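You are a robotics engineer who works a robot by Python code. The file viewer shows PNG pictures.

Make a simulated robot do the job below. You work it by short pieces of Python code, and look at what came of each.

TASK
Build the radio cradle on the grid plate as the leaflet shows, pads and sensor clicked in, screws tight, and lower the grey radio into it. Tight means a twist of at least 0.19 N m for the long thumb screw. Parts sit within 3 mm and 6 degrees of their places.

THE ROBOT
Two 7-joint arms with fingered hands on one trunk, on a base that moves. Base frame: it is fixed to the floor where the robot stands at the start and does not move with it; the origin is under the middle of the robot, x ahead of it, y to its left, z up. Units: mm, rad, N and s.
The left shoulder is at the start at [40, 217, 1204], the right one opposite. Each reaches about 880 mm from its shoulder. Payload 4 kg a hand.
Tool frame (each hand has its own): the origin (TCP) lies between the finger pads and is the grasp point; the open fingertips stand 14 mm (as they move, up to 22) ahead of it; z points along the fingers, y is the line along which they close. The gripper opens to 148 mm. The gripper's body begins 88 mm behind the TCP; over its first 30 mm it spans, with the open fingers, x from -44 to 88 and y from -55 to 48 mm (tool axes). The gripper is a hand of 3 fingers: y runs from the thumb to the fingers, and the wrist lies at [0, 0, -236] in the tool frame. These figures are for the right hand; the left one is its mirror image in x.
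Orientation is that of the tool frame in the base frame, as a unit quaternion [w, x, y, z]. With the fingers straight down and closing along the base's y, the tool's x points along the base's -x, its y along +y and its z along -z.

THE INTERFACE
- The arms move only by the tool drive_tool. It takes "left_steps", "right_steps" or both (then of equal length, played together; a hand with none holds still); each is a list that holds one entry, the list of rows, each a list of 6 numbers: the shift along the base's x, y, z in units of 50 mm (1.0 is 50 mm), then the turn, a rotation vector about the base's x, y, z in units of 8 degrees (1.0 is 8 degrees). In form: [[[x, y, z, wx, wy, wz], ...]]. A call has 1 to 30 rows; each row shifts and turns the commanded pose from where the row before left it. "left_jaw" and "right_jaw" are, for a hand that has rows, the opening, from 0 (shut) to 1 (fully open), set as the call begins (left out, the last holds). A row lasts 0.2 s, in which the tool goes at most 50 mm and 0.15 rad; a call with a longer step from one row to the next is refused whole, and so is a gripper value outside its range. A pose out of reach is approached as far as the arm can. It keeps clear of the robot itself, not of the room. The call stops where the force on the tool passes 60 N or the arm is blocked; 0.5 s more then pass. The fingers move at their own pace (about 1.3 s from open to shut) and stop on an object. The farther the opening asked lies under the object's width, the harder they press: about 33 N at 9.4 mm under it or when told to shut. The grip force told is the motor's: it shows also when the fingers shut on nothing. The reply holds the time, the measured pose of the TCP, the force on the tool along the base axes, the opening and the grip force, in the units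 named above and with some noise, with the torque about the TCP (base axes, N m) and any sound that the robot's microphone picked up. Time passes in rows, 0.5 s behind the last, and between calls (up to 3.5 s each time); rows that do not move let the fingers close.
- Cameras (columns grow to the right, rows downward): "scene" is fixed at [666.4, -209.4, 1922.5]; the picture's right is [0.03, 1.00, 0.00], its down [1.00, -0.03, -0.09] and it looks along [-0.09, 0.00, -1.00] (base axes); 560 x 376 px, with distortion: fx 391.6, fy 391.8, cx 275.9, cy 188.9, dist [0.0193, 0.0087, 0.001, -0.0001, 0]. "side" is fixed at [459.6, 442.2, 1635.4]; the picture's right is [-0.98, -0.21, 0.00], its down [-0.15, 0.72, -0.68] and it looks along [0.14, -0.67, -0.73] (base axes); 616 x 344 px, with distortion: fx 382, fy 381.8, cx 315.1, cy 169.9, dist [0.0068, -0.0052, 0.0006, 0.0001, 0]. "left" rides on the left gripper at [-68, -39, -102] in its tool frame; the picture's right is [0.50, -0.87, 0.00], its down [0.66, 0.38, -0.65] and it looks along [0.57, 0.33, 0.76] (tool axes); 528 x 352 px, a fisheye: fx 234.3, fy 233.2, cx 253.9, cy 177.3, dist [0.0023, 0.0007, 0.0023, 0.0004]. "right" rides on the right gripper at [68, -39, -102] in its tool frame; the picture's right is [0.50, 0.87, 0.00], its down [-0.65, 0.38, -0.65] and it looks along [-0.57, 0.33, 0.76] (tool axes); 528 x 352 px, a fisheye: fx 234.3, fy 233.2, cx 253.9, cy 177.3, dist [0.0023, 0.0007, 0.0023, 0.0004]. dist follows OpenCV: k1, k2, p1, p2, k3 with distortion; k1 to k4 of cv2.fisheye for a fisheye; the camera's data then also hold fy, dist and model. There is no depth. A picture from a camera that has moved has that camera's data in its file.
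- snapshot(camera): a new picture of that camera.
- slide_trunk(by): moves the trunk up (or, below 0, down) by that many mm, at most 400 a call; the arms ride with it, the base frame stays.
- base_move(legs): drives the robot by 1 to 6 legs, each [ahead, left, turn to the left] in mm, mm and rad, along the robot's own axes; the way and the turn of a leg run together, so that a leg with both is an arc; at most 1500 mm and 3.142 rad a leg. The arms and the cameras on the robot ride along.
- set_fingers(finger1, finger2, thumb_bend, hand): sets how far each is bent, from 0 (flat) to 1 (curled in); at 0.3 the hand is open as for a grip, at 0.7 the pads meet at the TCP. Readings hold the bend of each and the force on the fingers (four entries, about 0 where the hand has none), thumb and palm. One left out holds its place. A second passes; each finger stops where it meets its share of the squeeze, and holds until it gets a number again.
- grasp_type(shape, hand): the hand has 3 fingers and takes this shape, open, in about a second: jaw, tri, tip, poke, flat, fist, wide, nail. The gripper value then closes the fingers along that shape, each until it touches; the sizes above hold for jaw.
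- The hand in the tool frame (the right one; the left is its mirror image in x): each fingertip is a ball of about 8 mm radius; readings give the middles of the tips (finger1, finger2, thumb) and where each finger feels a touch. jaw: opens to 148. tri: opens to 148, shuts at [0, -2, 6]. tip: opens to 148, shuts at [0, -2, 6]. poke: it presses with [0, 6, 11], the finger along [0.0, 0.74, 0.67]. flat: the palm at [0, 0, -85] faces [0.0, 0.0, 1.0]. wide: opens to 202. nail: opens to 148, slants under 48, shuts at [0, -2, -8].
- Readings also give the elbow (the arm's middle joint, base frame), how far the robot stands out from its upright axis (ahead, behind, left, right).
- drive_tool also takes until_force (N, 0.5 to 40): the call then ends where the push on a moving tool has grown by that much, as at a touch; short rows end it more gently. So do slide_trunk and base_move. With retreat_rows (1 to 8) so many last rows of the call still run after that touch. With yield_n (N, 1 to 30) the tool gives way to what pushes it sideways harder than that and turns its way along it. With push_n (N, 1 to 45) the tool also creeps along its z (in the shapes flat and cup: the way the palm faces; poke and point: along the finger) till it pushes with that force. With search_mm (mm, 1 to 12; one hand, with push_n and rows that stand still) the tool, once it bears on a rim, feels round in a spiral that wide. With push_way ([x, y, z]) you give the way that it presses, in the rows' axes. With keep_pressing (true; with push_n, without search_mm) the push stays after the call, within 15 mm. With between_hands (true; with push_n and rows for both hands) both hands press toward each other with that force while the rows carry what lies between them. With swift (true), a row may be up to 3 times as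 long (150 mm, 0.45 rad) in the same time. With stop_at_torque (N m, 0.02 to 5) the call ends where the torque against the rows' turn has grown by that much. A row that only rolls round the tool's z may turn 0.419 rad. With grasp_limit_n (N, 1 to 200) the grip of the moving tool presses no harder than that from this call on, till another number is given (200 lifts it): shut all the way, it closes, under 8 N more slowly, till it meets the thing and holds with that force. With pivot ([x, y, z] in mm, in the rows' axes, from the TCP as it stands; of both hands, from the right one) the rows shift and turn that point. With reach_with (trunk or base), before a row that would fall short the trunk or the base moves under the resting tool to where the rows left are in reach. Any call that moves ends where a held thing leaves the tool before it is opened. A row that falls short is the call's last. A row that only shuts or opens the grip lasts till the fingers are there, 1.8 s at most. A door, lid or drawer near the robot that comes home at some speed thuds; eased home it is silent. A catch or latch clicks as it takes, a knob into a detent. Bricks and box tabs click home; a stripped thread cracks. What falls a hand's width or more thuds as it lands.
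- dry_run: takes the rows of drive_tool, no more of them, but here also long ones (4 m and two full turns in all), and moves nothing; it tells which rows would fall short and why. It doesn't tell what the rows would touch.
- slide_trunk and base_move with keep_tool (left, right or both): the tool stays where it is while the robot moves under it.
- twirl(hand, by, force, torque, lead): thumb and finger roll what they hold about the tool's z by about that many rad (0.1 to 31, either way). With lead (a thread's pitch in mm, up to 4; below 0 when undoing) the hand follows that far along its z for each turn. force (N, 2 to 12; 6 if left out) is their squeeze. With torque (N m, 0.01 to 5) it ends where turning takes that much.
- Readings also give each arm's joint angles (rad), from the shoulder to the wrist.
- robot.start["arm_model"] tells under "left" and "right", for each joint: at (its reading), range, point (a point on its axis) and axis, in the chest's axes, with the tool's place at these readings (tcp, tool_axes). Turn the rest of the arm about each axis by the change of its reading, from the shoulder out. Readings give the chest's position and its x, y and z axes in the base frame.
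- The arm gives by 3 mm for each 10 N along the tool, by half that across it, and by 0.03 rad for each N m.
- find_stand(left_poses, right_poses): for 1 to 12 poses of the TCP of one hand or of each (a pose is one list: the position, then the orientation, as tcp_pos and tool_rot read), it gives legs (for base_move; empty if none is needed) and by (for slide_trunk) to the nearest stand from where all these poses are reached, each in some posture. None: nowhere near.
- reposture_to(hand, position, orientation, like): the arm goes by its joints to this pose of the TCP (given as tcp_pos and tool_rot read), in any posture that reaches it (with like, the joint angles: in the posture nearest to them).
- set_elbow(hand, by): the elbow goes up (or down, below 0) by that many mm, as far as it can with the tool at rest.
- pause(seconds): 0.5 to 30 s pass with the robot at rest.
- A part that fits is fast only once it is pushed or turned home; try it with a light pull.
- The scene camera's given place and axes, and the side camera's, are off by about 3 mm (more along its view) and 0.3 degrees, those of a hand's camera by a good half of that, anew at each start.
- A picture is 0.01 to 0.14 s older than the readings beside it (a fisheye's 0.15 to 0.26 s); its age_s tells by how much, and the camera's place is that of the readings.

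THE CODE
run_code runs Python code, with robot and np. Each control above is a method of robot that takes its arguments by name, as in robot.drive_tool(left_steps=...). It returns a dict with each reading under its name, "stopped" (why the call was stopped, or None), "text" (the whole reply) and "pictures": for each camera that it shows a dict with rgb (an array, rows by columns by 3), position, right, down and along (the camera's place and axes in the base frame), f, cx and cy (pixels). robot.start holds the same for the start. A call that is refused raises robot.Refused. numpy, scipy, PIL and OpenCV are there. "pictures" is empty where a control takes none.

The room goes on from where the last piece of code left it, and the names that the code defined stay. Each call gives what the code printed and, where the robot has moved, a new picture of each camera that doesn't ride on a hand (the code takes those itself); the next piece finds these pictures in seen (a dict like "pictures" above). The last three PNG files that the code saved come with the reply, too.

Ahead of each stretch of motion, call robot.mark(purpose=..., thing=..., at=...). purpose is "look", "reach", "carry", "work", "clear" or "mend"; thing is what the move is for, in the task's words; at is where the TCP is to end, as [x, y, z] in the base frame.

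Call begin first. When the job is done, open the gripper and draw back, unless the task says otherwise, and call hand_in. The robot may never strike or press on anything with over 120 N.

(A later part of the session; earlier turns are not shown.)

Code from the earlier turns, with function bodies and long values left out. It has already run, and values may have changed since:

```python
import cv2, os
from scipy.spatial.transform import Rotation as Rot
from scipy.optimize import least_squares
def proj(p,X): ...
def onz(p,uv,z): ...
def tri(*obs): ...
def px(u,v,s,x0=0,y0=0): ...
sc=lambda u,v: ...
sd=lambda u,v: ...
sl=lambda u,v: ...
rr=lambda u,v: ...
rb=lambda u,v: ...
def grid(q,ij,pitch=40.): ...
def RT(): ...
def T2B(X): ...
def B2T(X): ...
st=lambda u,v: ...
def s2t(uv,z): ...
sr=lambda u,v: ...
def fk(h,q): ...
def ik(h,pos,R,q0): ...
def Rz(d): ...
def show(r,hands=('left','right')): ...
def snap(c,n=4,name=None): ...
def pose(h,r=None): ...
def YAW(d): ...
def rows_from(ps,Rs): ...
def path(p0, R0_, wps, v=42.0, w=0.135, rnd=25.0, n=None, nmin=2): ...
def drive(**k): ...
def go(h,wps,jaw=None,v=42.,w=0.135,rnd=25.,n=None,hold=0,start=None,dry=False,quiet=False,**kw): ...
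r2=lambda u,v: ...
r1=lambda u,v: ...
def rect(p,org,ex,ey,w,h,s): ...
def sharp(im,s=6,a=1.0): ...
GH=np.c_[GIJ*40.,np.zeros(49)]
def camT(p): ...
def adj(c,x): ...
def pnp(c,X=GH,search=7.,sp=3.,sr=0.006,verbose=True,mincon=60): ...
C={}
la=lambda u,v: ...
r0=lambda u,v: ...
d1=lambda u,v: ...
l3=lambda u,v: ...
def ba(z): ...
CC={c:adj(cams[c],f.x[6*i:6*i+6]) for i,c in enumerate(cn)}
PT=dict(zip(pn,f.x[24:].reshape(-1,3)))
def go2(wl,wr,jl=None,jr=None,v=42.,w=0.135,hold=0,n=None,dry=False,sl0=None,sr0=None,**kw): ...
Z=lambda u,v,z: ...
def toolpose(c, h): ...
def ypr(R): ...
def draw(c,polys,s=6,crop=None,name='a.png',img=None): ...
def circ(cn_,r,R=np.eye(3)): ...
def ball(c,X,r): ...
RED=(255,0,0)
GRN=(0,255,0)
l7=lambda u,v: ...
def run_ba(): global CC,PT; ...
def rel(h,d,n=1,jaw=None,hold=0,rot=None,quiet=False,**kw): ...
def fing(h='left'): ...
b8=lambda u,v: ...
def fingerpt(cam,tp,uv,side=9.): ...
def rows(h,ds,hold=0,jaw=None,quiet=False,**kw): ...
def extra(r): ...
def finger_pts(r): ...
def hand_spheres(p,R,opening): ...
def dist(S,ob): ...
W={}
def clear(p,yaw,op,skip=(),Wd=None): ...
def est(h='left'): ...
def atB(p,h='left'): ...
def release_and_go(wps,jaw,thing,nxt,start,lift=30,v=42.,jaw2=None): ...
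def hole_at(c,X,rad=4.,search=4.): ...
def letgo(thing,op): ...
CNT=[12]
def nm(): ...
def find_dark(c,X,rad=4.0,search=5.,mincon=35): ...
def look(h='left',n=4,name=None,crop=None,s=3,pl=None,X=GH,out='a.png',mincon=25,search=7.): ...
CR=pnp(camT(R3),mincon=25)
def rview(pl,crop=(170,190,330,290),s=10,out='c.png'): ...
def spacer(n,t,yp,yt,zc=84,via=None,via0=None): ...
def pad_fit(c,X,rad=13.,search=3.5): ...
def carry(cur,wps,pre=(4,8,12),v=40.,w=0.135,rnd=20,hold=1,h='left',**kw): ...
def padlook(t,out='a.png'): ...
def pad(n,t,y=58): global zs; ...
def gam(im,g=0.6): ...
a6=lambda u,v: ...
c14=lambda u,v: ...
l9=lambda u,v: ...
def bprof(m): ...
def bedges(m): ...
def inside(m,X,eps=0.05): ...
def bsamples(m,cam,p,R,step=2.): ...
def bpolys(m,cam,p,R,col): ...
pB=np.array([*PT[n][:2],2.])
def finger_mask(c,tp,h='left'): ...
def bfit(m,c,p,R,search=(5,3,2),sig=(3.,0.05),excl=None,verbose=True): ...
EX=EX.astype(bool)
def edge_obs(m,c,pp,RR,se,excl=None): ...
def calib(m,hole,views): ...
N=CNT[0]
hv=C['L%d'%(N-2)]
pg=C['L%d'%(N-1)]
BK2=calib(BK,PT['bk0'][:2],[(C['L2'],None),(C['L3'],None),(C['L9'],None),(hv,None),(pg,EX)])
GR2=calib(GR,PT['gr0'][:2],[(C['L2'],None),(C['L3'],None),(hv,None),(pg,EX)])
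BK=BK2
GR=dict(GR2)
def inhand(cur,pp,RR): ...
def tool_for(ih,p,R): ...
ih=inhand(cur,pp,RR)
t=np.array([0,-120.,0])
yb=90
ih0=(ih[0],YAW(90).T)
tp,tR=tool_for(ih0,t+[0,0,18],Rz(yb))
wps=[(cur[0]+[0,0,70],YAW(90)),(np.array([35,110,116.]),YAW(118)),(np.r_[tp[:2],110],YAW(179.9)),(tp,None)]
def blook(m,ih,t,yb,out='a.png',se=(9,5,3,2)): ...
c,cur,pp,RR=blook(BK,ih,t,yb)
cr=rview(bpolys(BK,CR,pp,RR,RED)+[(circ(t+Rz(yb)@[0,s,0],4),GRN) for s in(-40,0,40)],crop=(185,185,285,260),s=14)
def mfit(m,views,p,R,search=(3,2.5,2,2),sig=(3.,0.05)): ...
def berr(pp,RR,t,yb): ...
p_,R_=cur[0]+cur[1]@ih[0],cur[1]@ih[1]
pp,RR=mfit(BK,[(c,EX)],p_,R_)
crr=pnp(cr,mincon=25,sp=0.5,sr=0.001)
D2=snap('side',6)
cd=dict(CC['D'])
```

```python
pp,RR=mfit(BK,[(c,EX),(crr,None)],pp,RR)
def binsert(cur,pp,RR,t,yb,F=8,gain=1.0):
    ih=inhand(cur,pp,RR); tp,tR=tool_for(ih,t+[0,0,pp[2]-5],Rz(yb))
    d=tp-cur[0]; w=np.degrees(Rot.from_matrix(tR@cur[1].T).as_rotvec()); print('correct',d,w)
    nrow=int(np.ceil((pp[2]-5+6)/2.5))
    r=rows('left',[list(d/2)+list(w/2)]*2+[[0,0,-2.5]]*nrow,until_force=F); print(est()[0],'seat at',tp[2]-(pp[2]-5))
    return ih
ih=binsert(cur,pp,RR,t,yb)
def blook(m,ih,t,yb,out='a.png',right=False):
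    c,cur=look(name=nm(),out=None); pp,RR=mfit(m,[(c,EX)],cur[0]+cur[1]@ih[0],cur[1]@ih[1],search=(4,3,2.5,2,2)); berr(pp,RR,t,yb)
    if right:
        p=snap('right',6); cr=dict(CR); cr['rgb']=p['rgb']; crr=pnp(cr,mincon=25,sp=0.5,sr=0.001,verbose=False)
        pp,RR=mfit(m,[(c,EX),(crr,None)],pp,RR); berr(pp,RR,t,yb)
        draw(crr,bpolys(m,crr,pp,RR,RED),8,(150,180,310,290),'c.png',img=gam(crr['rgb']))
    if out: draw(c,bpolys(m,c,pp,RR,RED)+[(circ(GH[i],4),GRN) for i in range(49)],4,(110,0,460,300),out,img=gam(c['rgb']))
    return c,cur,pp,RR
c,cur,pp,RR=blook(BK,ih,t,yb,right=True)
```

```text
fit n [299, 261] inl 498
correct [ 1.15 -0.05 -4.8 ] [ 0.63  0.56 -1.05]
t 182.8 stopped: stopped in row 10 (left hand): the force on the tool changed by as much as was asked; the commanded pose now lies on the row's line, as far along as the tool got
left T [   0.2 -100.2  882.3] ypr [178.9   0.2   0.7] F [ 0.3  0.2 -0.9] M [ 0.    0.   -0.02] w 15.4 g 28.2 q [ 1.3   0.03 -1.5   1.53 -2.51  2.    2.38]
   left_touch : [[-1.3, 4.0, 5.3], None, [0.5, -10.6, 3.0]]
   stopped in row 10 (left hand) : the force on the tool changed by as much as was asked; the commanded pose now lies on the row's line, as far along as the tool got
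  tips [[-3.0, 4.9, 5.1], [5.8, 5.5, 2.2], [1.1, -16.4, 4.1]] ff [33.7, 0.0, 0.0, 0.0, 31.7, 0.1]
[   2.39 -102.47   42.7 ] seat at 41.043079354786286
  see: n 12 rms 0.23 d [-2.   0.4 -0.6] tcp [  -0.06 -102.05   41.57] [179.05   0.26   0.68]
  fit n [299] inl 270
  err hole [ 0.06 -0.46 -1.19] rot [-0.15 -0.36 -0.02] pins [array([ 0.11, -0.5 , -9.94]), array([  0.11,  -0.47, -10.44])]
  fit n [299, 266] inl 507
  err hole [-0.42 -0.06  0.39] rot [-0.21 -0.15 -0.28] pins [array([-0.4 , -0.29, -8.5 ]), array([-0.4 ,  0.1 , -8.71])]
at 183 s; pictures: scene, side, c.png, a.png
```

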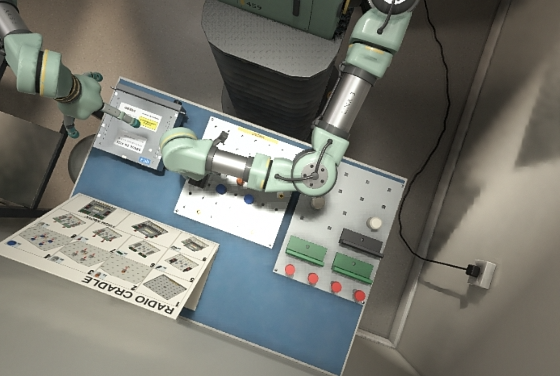

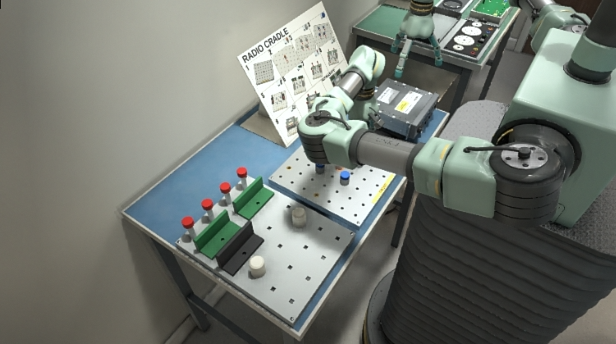

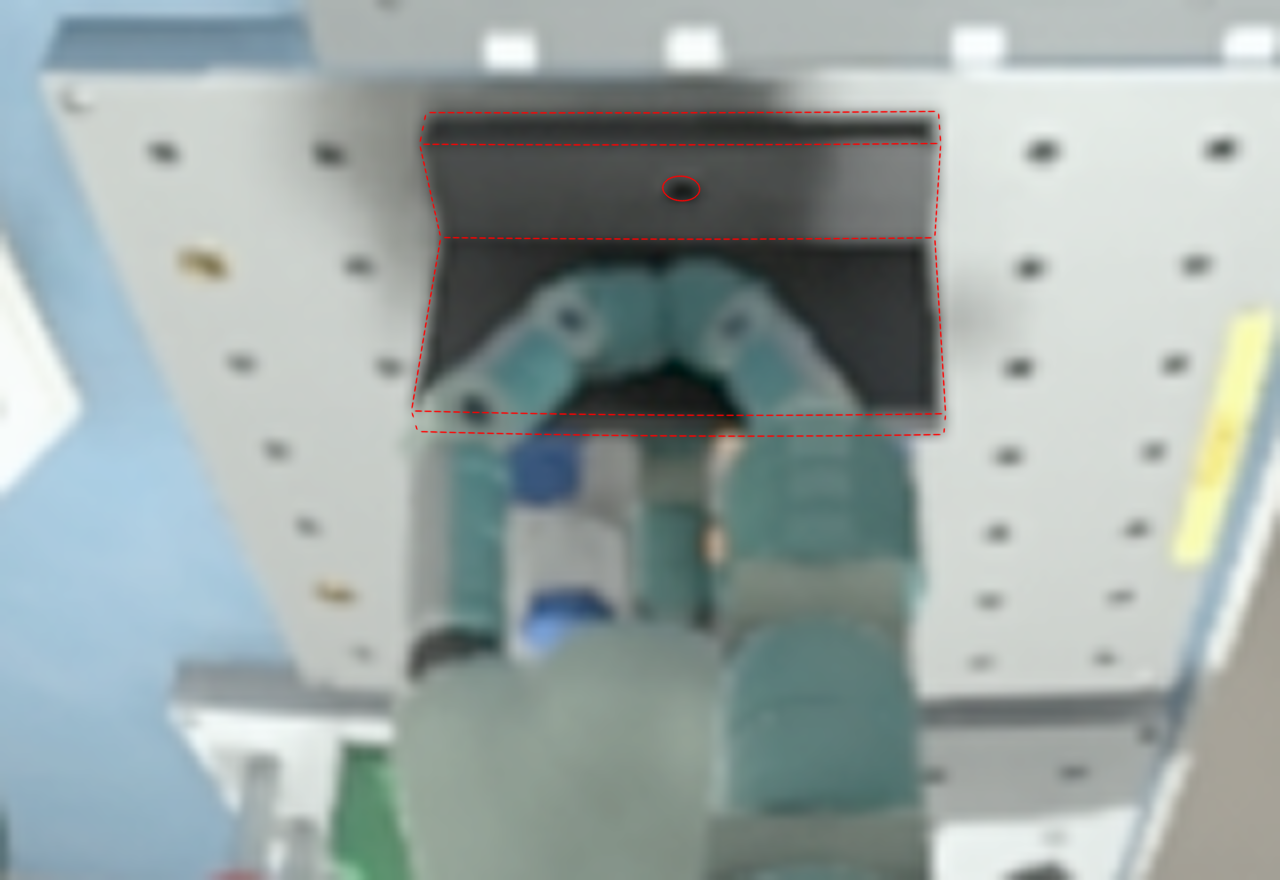

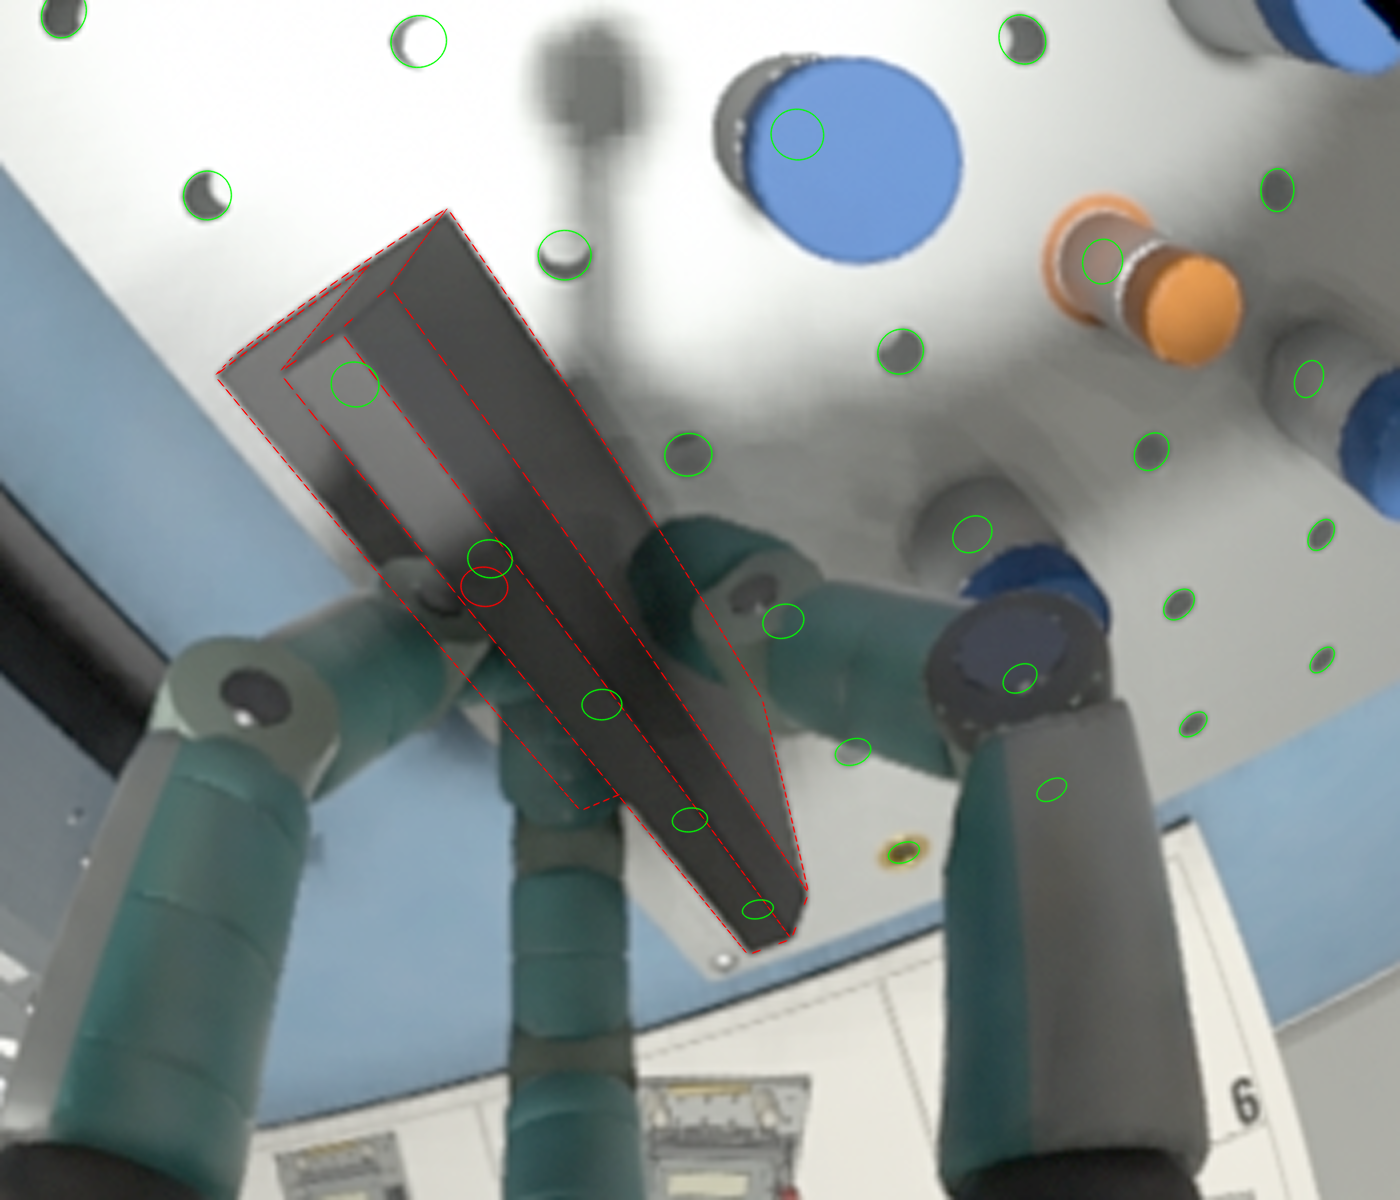

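```python
def bpick(n,m,thing,prev,zg,yoff=7.,zup=100,via=None):
    c,cur=letgo(prev,44)
    tg=np.array([PT[n][0]+(m['x1']+m['x2'])/2-yoff,PT[n][1],m['zt']+2+22.])
    robot.mark(purpose='reach',thing=thing,at=atB([*tg[:2],zg]))
    r=go('left',[(np.r_[cur[0][:2],zup],None)]+(via or [])+[(np.r_[tg[:2],zup],YAW(90)),(tg,None)],start=cur,rnd=20,hold=1,jaw=50/148)
    pB=np.array([*PT[n][:2],2.])
    c,cur=look(name=nm(),out=None); pp,RR=mfit(m,[(c,None)],pB,np.eye(3),sig=(1.,0.01)); berr(pp,RR,pB,0)
    draw(c,bpolys(m,c,pp,RR,RED),3,(60,0,460,280),'b.png',img=gam(c['rgb']))
    assert np.linalg.norm((pp-pB)[:2])<2.5
    tg[:2]+=(pp-pB)[:2]*0.7; tg[2]=zg
    r=go('left',[(tg,YAW(90))],start=cur,v=18,rnd=5); assert np.linalg.norm(r['left_force'])<3
    r=rows('left',[[0,0,0]],hold=3,jaw=0,grasp_limit_n=28)
    c,cur=look(name=nm(),out=None); pp,RR=mfit(m,[(c,EX)],pp,RR,search=(4,3,2.5,2,2)); berr(pp,RR,pB,0)
    draw(c,bpolys(m,c,pp,RR,RED),4,(110,0,410,300),img=gam(c['rgb']))
    return c,cur,pp,RR
c,cur,pp,RR=bpick('bk1',BK,'black bracket','black bracket',45.)
```

```text
see: n 11 rms 0.27 d [-2.4 -0.6  0.1] tcp [  -0.77 -101.29   40.82] [178.93   0.05   0.63]
t 188.7 stopped: None
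left T [ 53.2 364.8 922.1] ypr [90.   0.2  0.4] F [-0.  -0.2  0.4] M [0.02 0.01 0.04] w 48.6 g 0.1 q [ 1.59  1.03 -1.76  1.62 -2.08  1.68  0.09]
  see: n 9 rms 0.05 d [-0.   0.3 -0.3] tcp [ 55.97 364.69  82.53] [90.1   0.13  0.43]
  fit n [380] inl 339
  err hole [ 0.79  0.36 -0.24] rot [-0.1   0.01 -0.03] pins [array([ 0.77,  0.35, -9.17]), array([ 0.81,  0.35, -9.31])]
t 190.2 stopped: None
left T [ 53.3 367.  884.4] ypr [90.  -0.1 -0.1] F [0.1 0.8 0.3] M [ 0.01 -0.03  0.  ] w 48.6 g 0.1 q [ 1.5   1.02 -1.75  1.59 -2.08  1.59  0.11]
t 192.8 stopped: None
left T [ 53.6 367.  883.9] ypr [90.  -0.1 -0.1] F [ 1.1 -0.3  0.2] M [-0.02  0.02 -0.01] w 14.0 g 27.8 q [ 1.5   1.02 -1.75  1.6  -2.08  1.58  0.12]
   left_mean force : [0.01, -0.16, 0.01]
   left_touch : [None, [2.4, 1.4, 3.3], [-0.1, -12.3, 5.6]]
  tips [[-5.2, 4.2, 4.2], [4.6, 4.3, 4.3], [0.6, -17.3, 4.3]] ff [0.0, 26.5, 0.0, 0.1, 26.7, 0.0]
  see: n 6 rms 0.04 d [-1.2  0.2 -0.5] tcp [ 54.78 365.31  43.9 ] [90.04  0.01 -0.1 ]
  fit n [284] inl 272
  err hole [-0.22  0.74  0.05] rot [-0.66  0.04 -0.05] pins [array([-0.26,  0.64, -8.5 ]), array([-0.19,  0.63, -9.41])]
at 193 s; pictures: scene, side, b.png, a.png
```

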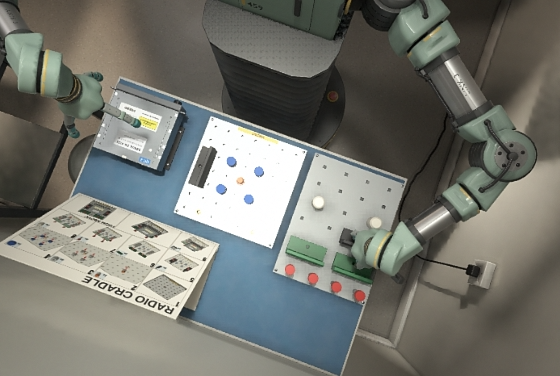

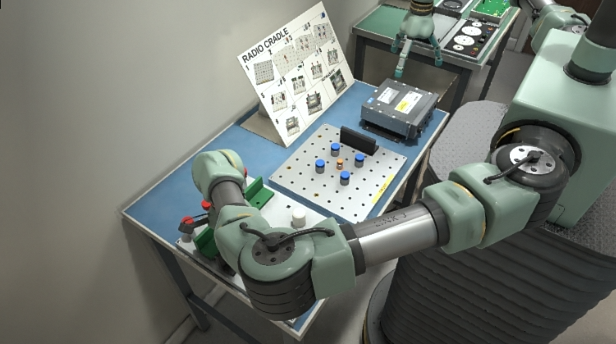

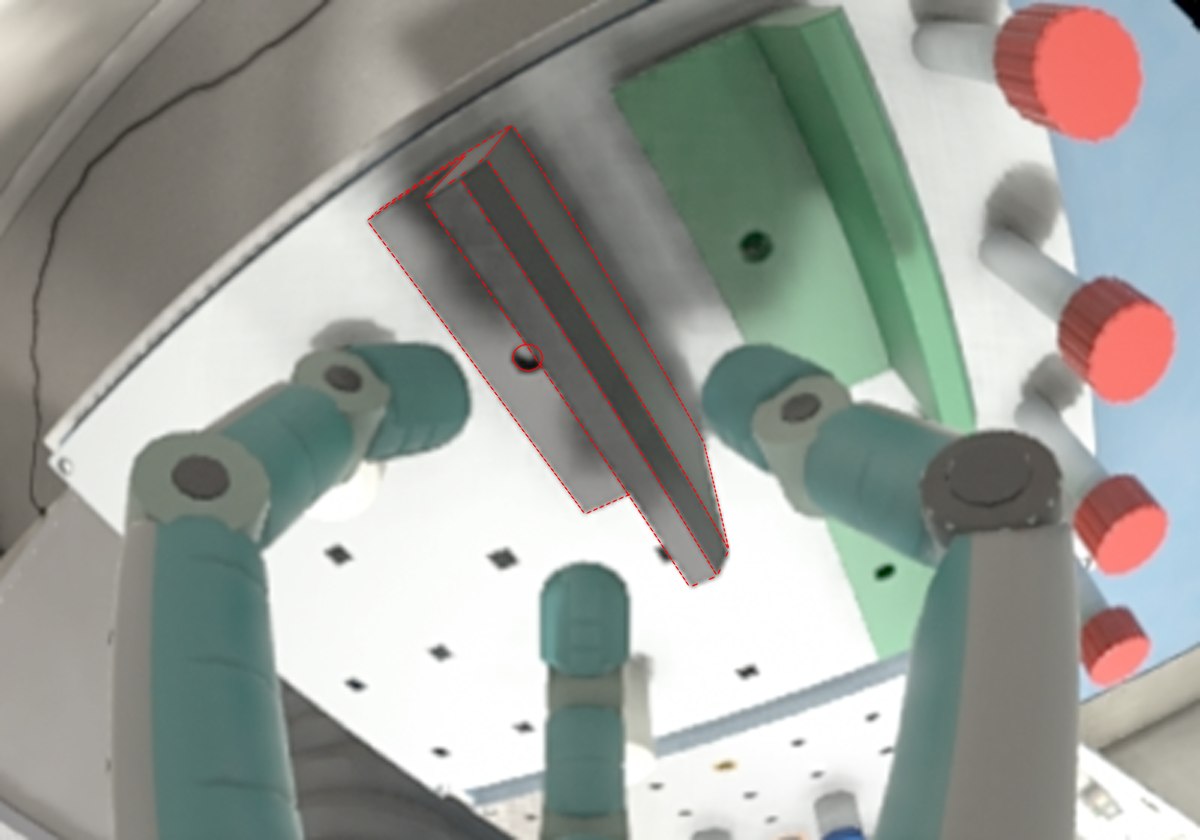

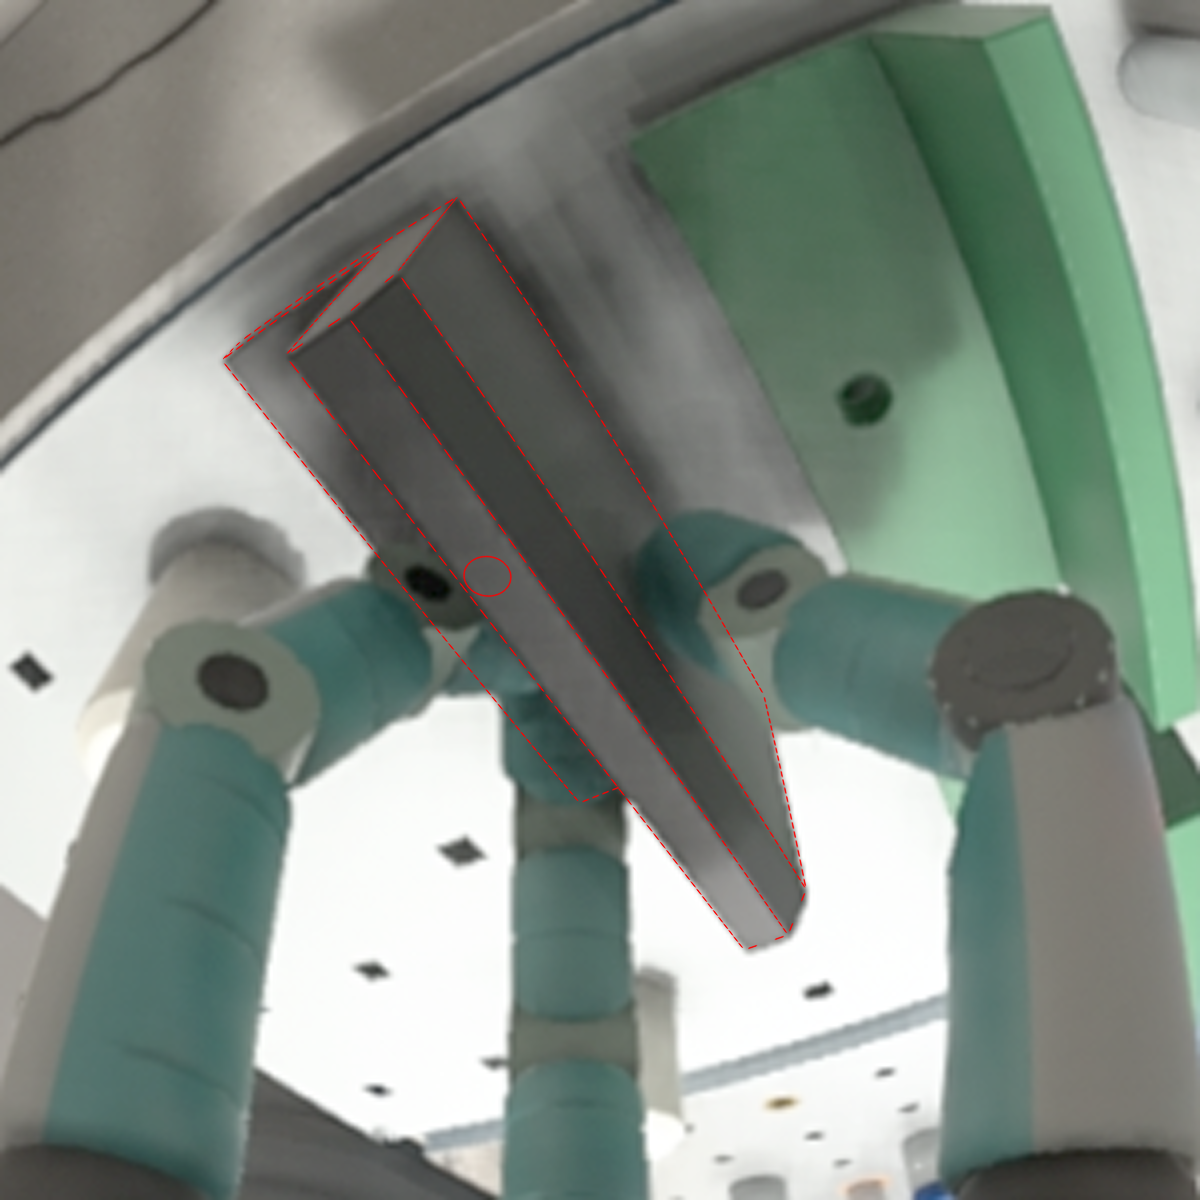

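```python
ih=inhand(cur,pp,RR); t=np.array([0,120.,0]); yb=-90
tp,tR=tool_for((ih[0],YAW(90).T),t+[0,0,18],Rz(yb)); print(tp,ypr(tR))
wps=[(cur[0]+[0,0,66],YAW(90)),(np.r_[tp[:2],106],YAW(0)),(tp,None)]
robot.mark(purpose='carry',thing='black bracket',at=atB(tp-[0,0,18]))
r=carry(cur,wps,pre=(4,8,12),v=34,w=0.13)
c,cur,pp,RR=blook(BK,ih,t,yb,right=True)
```

```text
[ -0.93 102.89  59.85] [ 0.  0. -0.]
t 198.1 stopped: None
left T [ -3.4 104.4 899.6] ypr [-0.1  0.4 -0.2] F [ 0.2  0.1 -1.5] M [ 0.02 -0.    0.  ] w 14.3 g 27.9 q [ 1.59  0.57 -1.83  1.94 -2.12  1.58 -0.65]
   left_touch : [None, None, [0.5, -12.3, 4.2]]
  tips [[-5.2, 4.2, 4.2], [4.6, 4.3, 4.3], [0.6, -17.3, 4.3]] ff [0.0, 0.0, 0.0, 0.1, 26.1, 0.0]
  see: n 14 rms 0.2 d [-0.6 -2.8  0.2] tcp [ -1.04 101.16  59.72] [ 0.23  0.38 -0.19]
  fit n [285] inl 271
  err hole [-0.43 -1.7  18.42] rot [0.32 1.22 0.07] pins [array([-0.62, -1.7 , 10.28]), array([-0.64, -1.59,  8.57])]
  fit n [284, 144] inl 388
  err hole [-0.4  -1.69 18.25] rot [0.27 1.06 0.08] pins [array([-0.56, -1.7 ,  9.99]), array([-0.57, -1.59,  8.51])]
at 198 s; pictures: scene, side, c.png, a.png
```

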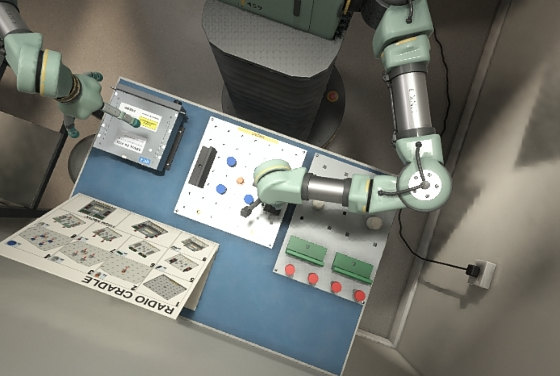

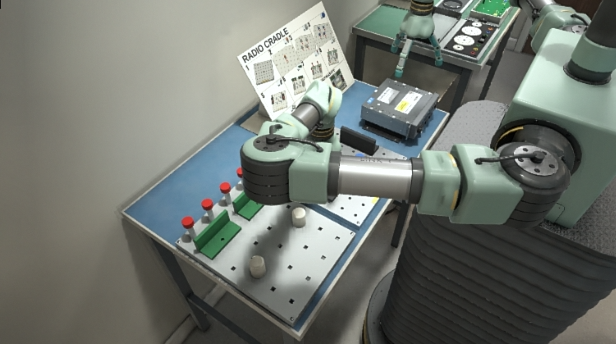

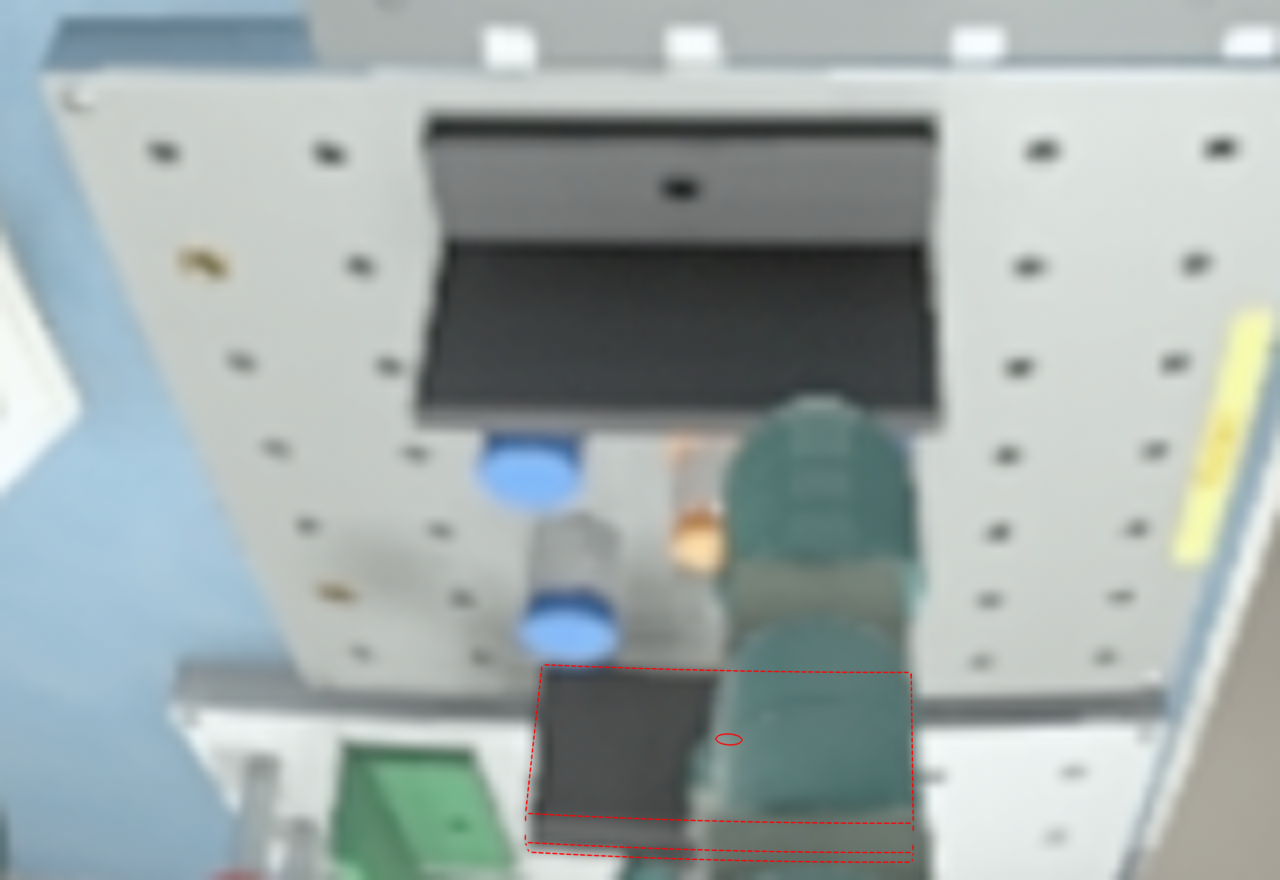

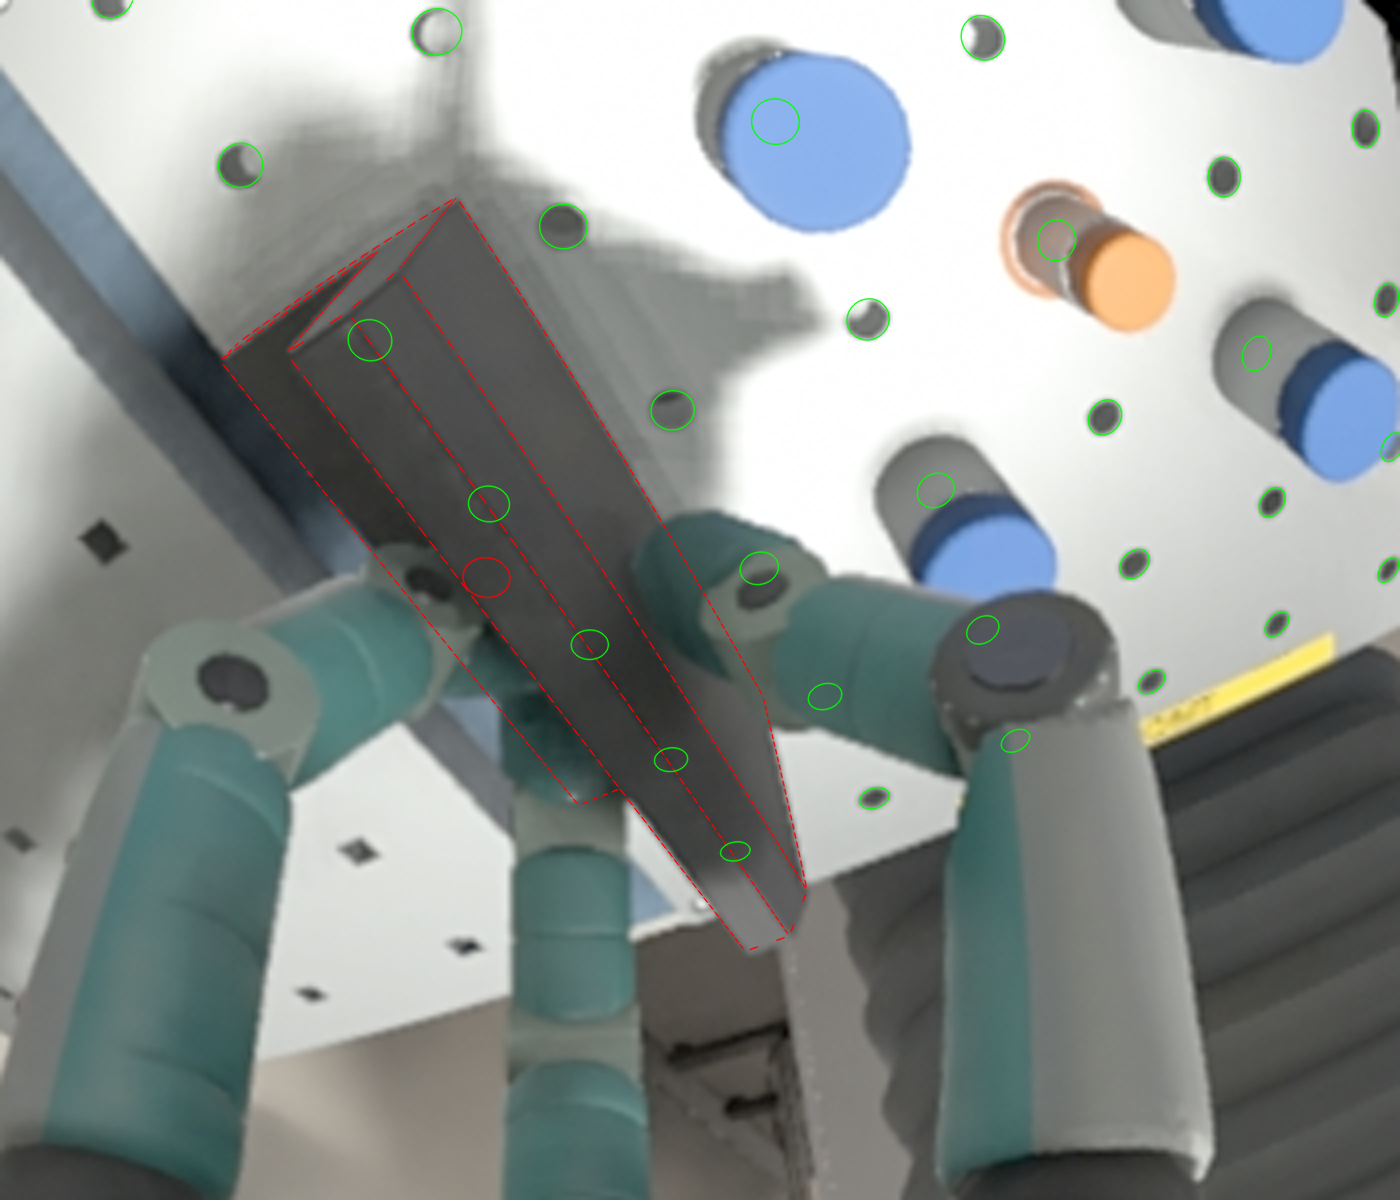

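```python
ih=binsert(cur,pp,RR,t,yb)
c,cur,pp,RR=blook(BK,ih,t,yb)
```

```text
correct [-0.4   1.89 -4.94] [-0.27 -1.06 -0.08]
t 200.9 stopped: stopped in row 10 (left hand): the force on the tool changed by as much as was asked; the commanded pose now lies on the row's line, as far along as the tool got
left T [ -3.7 107.1 880.3] ypr [-0.4 -0.9 -0.4] F [-1.3 -2.6  2.2] M [-0.03 -0.02  0.01] w 14.1 g 28.0 q [ 1.55  0.58 -1.85  1.95 -2.17  1.54 -0.63]
   left_touch : [None, None, [0.8, -12.8, 5.3]]
   stopped in row 10 (left hand) : the force on the tool changed by as much as was asked; the commanded pose now lies on the row's line, as far along as the tool got
  tips [[-5.5, 4.4, 3.0], [5.6, 4.1, 4.4], [0.6, -17.3, 4.3]] ff [0.0, 0.0, 0.0, 0.1, 28.3, 0.0]
[ -1.47 104.77  40.7 ] seat at 41.53128164777188
  see: n 14 rms 0.19 d [ 0.1 -1.2  0.4] tcp [ -1.2  103.75  40.82] [-0.28 -0.89 -0.42]
  fit n [281] inl 257
  err hole [ 0.34  0.51 -0.07] rot [ 0.07 -0.17 -0.04] pins [array([ 0.36,  0.55, -9.19]), array([ 0.36,  0.49, -8.95])]
at 201 s; pictures: scene, side, a.png
```

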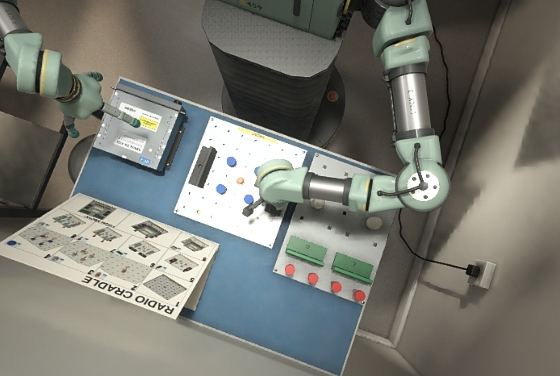

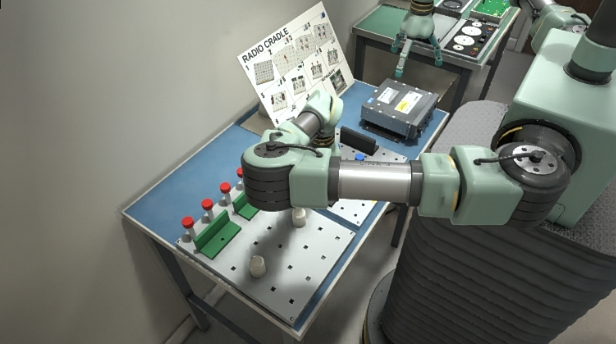

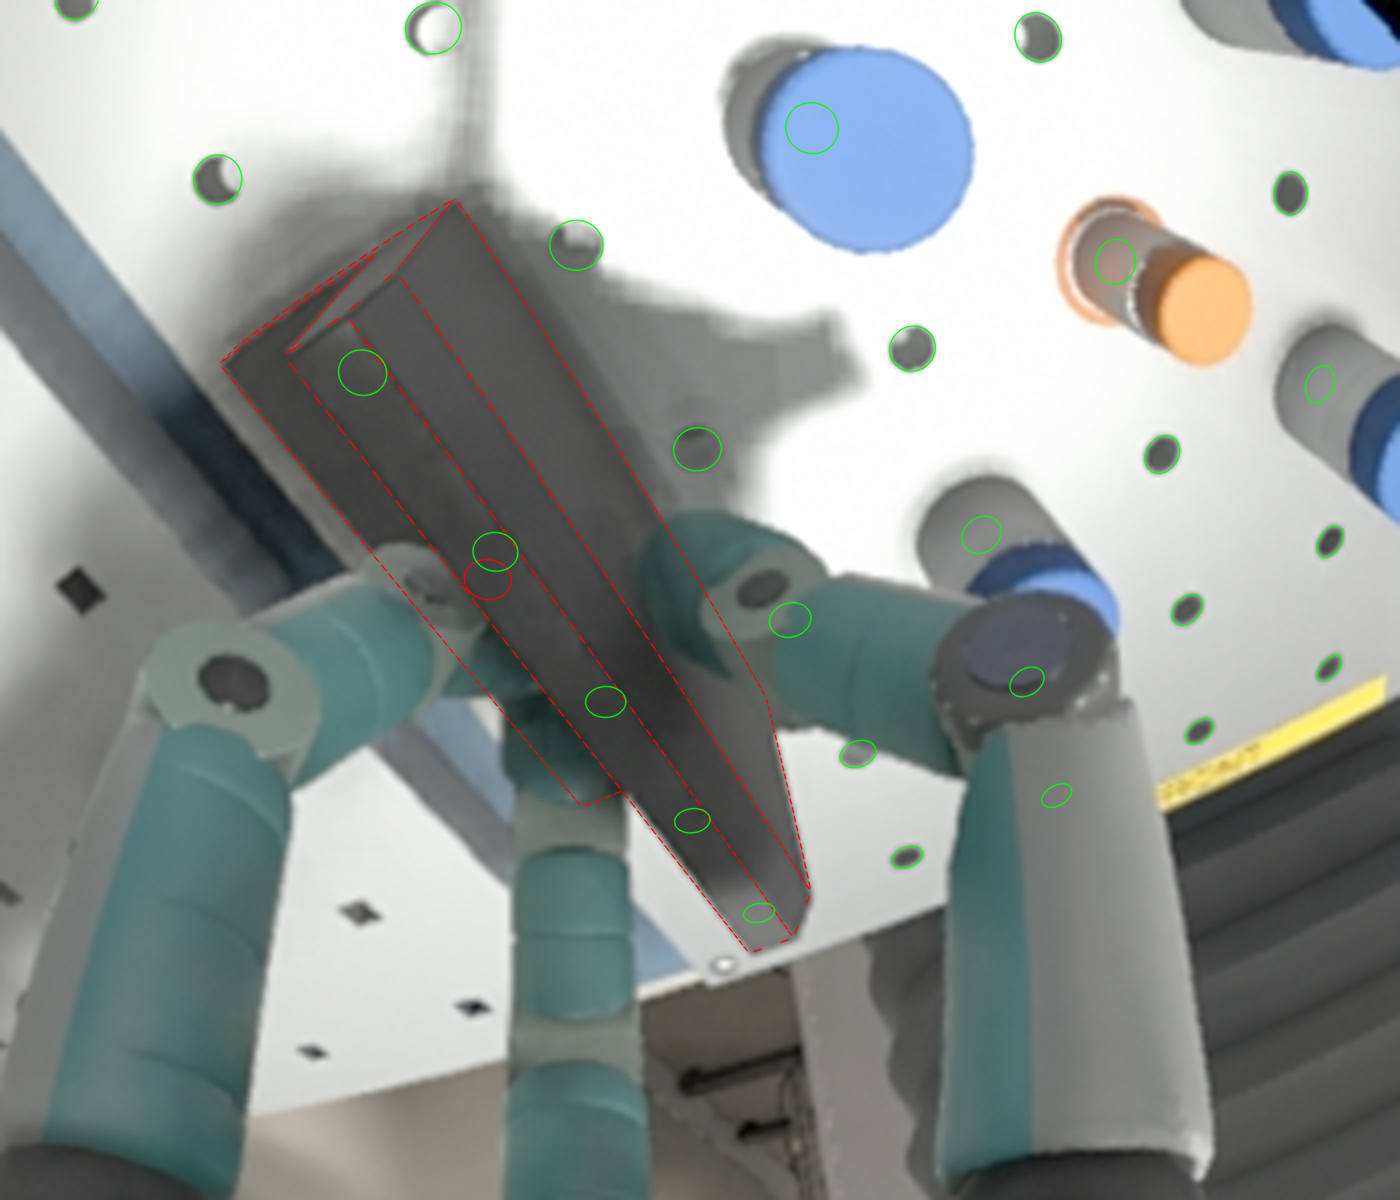

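```python
W={k:v for k,v in W.items() if k[:2] in('sc','po') or k=='sensor'}
for u in(-40,40):
    for v in(-40,40): W['pad%d%d'%(u,v)]=('c',u,v,13,33)
W['bkL']=('b',-56,56,91,103,58); W['bkR']=('b',-56,56,-103,-91,58); W['bkLf']=('b',-56,56,91,134,10); W['bkRf']=('b',-56,56,-134,-91,10)
print([clear([127.8,v,z],90,48) for v in(237.4,362.8) for z in(40,55,70)],[clear([98,v,z],-90,op) for v in(76.5,-77.3) for op,z in((26,38),(38,38),(38,50))])
def bpick(n,m,thing,prev,zg,yoff=7.,zup=100,via=None,dv=0.,op0=44,recal=False):
    global GR
    c,cur=letgo(prev,op0)
    tg=np.array([PT[n][0]+(m['x1']+m['x2'])/2-yoff,PT[n][1]+dv,m['zt']+2+24.])
    robot.mark(purpose='reach',thing=thing,at=atB([*tg[:2],zg]))
    r=go('left',[(np.r_[cur[0][:2],zup],None)]+(via or [])+[(np.r_[tg[:2],zup],YAW(90)),(tg,None)],start=cur,rnd=18,hold=1,w=0.145)
    pB=np.array([*PT[n][:2],2.])
    c,cur=look(name=nm(),out=None)
    if recal: m=GR=calib(m,PT[n][:2],[(C['L2'],None),(C['L3'],None),(hv,None),(c,None)])
    pp,RR=mfit(m,[(c,None)],pB,np.eye(3),sig=(1.,0.01)); berr(pp,RR,pB,0)
    draw(c,bpolys(m,c,pp,RR,RED),3,(60,0,460,280),'b.png',img=gam(c['rgb']))
    assert np.linalg.norm((pp-pB)[:2])<2.5
    tg[:2]+=(pp-pB)[:2]*0.7; tg[2]=zg
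    r=go('left',[(tg,YAW(90))],start=cur,v=18,rnd=5,jaw=48/148); assert np.linalg.norm(r['left_force'])<3
    r=rows('left',[[0,0,0]],hold=3,jaw=0,grasp_limit_n=28)
    c,cur=look(name=nm(),out=None); pp,RR=mfit(m,[(c,EX)],pp,RR,search=(4,3,2.5,2,2)); berr(pp,RR,pB,0)
    draw(c,bpolys(m,c,pp,RR,RED),4,(110,0,410,300),img=gam(c['rgb']))
    return c,cur,pp,RR
c,cur,pp,RR=bpick('gr0',GR,'green bracket','black bracket',40.,dv=3.3,zup=102,recal=True)
```

```text
[(6.3, 'sc0'), (6.9, 'sc0'), (10.0, 'sc0'), (6.3, 'sc2'), (6.9, 'sc2'), (10.0, 'sc2')] [(3.2, 'bkL'), (3.1, 'bkL'), (4.0, 'bkL'), (2.4, 'bkR'), (2.3, 'bkR'), (3.2, 'bkR')]
  see: n 11 rms 0.12 d [ 0.4 -2.  -0.4] tcp [ -0.92 105.22  40.55] [-0.21 -0.95 -0.35]
t 205.9 stopped: None
left T [123.9 240.6 917. ] ypr [90.1  0.1 -0.1] F [-0.4 -0.1 -0.6] M [ 0.03 -0.03  0.03] w 44.7 g 0.1 q [ 1.53  0.68 -1.68  1.41 -2.1   1.72  0.21]
  see: n 17 rms 0.08 d [ 0.2 -1.   0.7] tcp [124.87 238.29  78.75] [90.25  0.06  0.02]
{'x0': np.float64(-13.65), 'x1': np.float64(23.29), 'x2': np.float64(35.19), 'xc': np.float64(30.97), 'L': np.float64(51.81), 'zf': np.float64(9.54), 'zt': np.float64(51.05), 'zc': np.float64(43.26)} yaw 0.09 [ 0.  -0.   0.  -0.   0.   1.   0.  -0.3  0.  -0.   0.  -0. ]
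  fit n [374] inl 336
  err hole [-0.25 -0.19 -0.49] rot [-0.14  0.2   0.2 ] pins [array([-0.14, -0.21, -9.39]), array([-0.42, -0.21, -9.58])]
t 207.5 stopped: None
left T [126.8 239.4 878.8] ypr [90.1  0.1 -0.1] F [ 0.5  0.1 -0.5] M [-0.01 -0.    0.  ] w 48.4 g 0.2 q [ 1.46  0.66 -1.68  1.36 -2.12  1.64  0.22]
t 210.1 stopped: None
left T [125.9 238.5 876.8] ypr [90.1  0.1 -0.1] F [-0.5 -0.1  1.1] M [ 0.04 -0.01  0.03] w 12.8 g 27.9 q [ 1.46  0.66 -1.68  1.36 -2.12  1.64  0.22]
   left_mean force : [0.03, -0.06, 0.07]
   left_touch : [None, None, [0.7, -12.7, 5.3]]
  tips [[-5.7, 4.3, 4.4], [3.5, 4.8, 4.5], [0.3, -18.0, 5.4]] ff [0.0, 0.1, 0.0, 0.1, 26.6, 0.0]
  see: n 10 rms 0.07 d [ 0.2  0.5 -1. ] tcp [128.66 237.54  37.6 ] [90.18  0.02  0.1 ]
  fit n [287] inl 276
  err hole [0.51 1.25 0.99] rot [ 0.68  0.26 -0.44] pins [array([ 0.16,  1.36, -8.48]), array([ 0.78,  1.35, -7.54])]
at 210 s; pictures: scene, side, b.png, a.png
```

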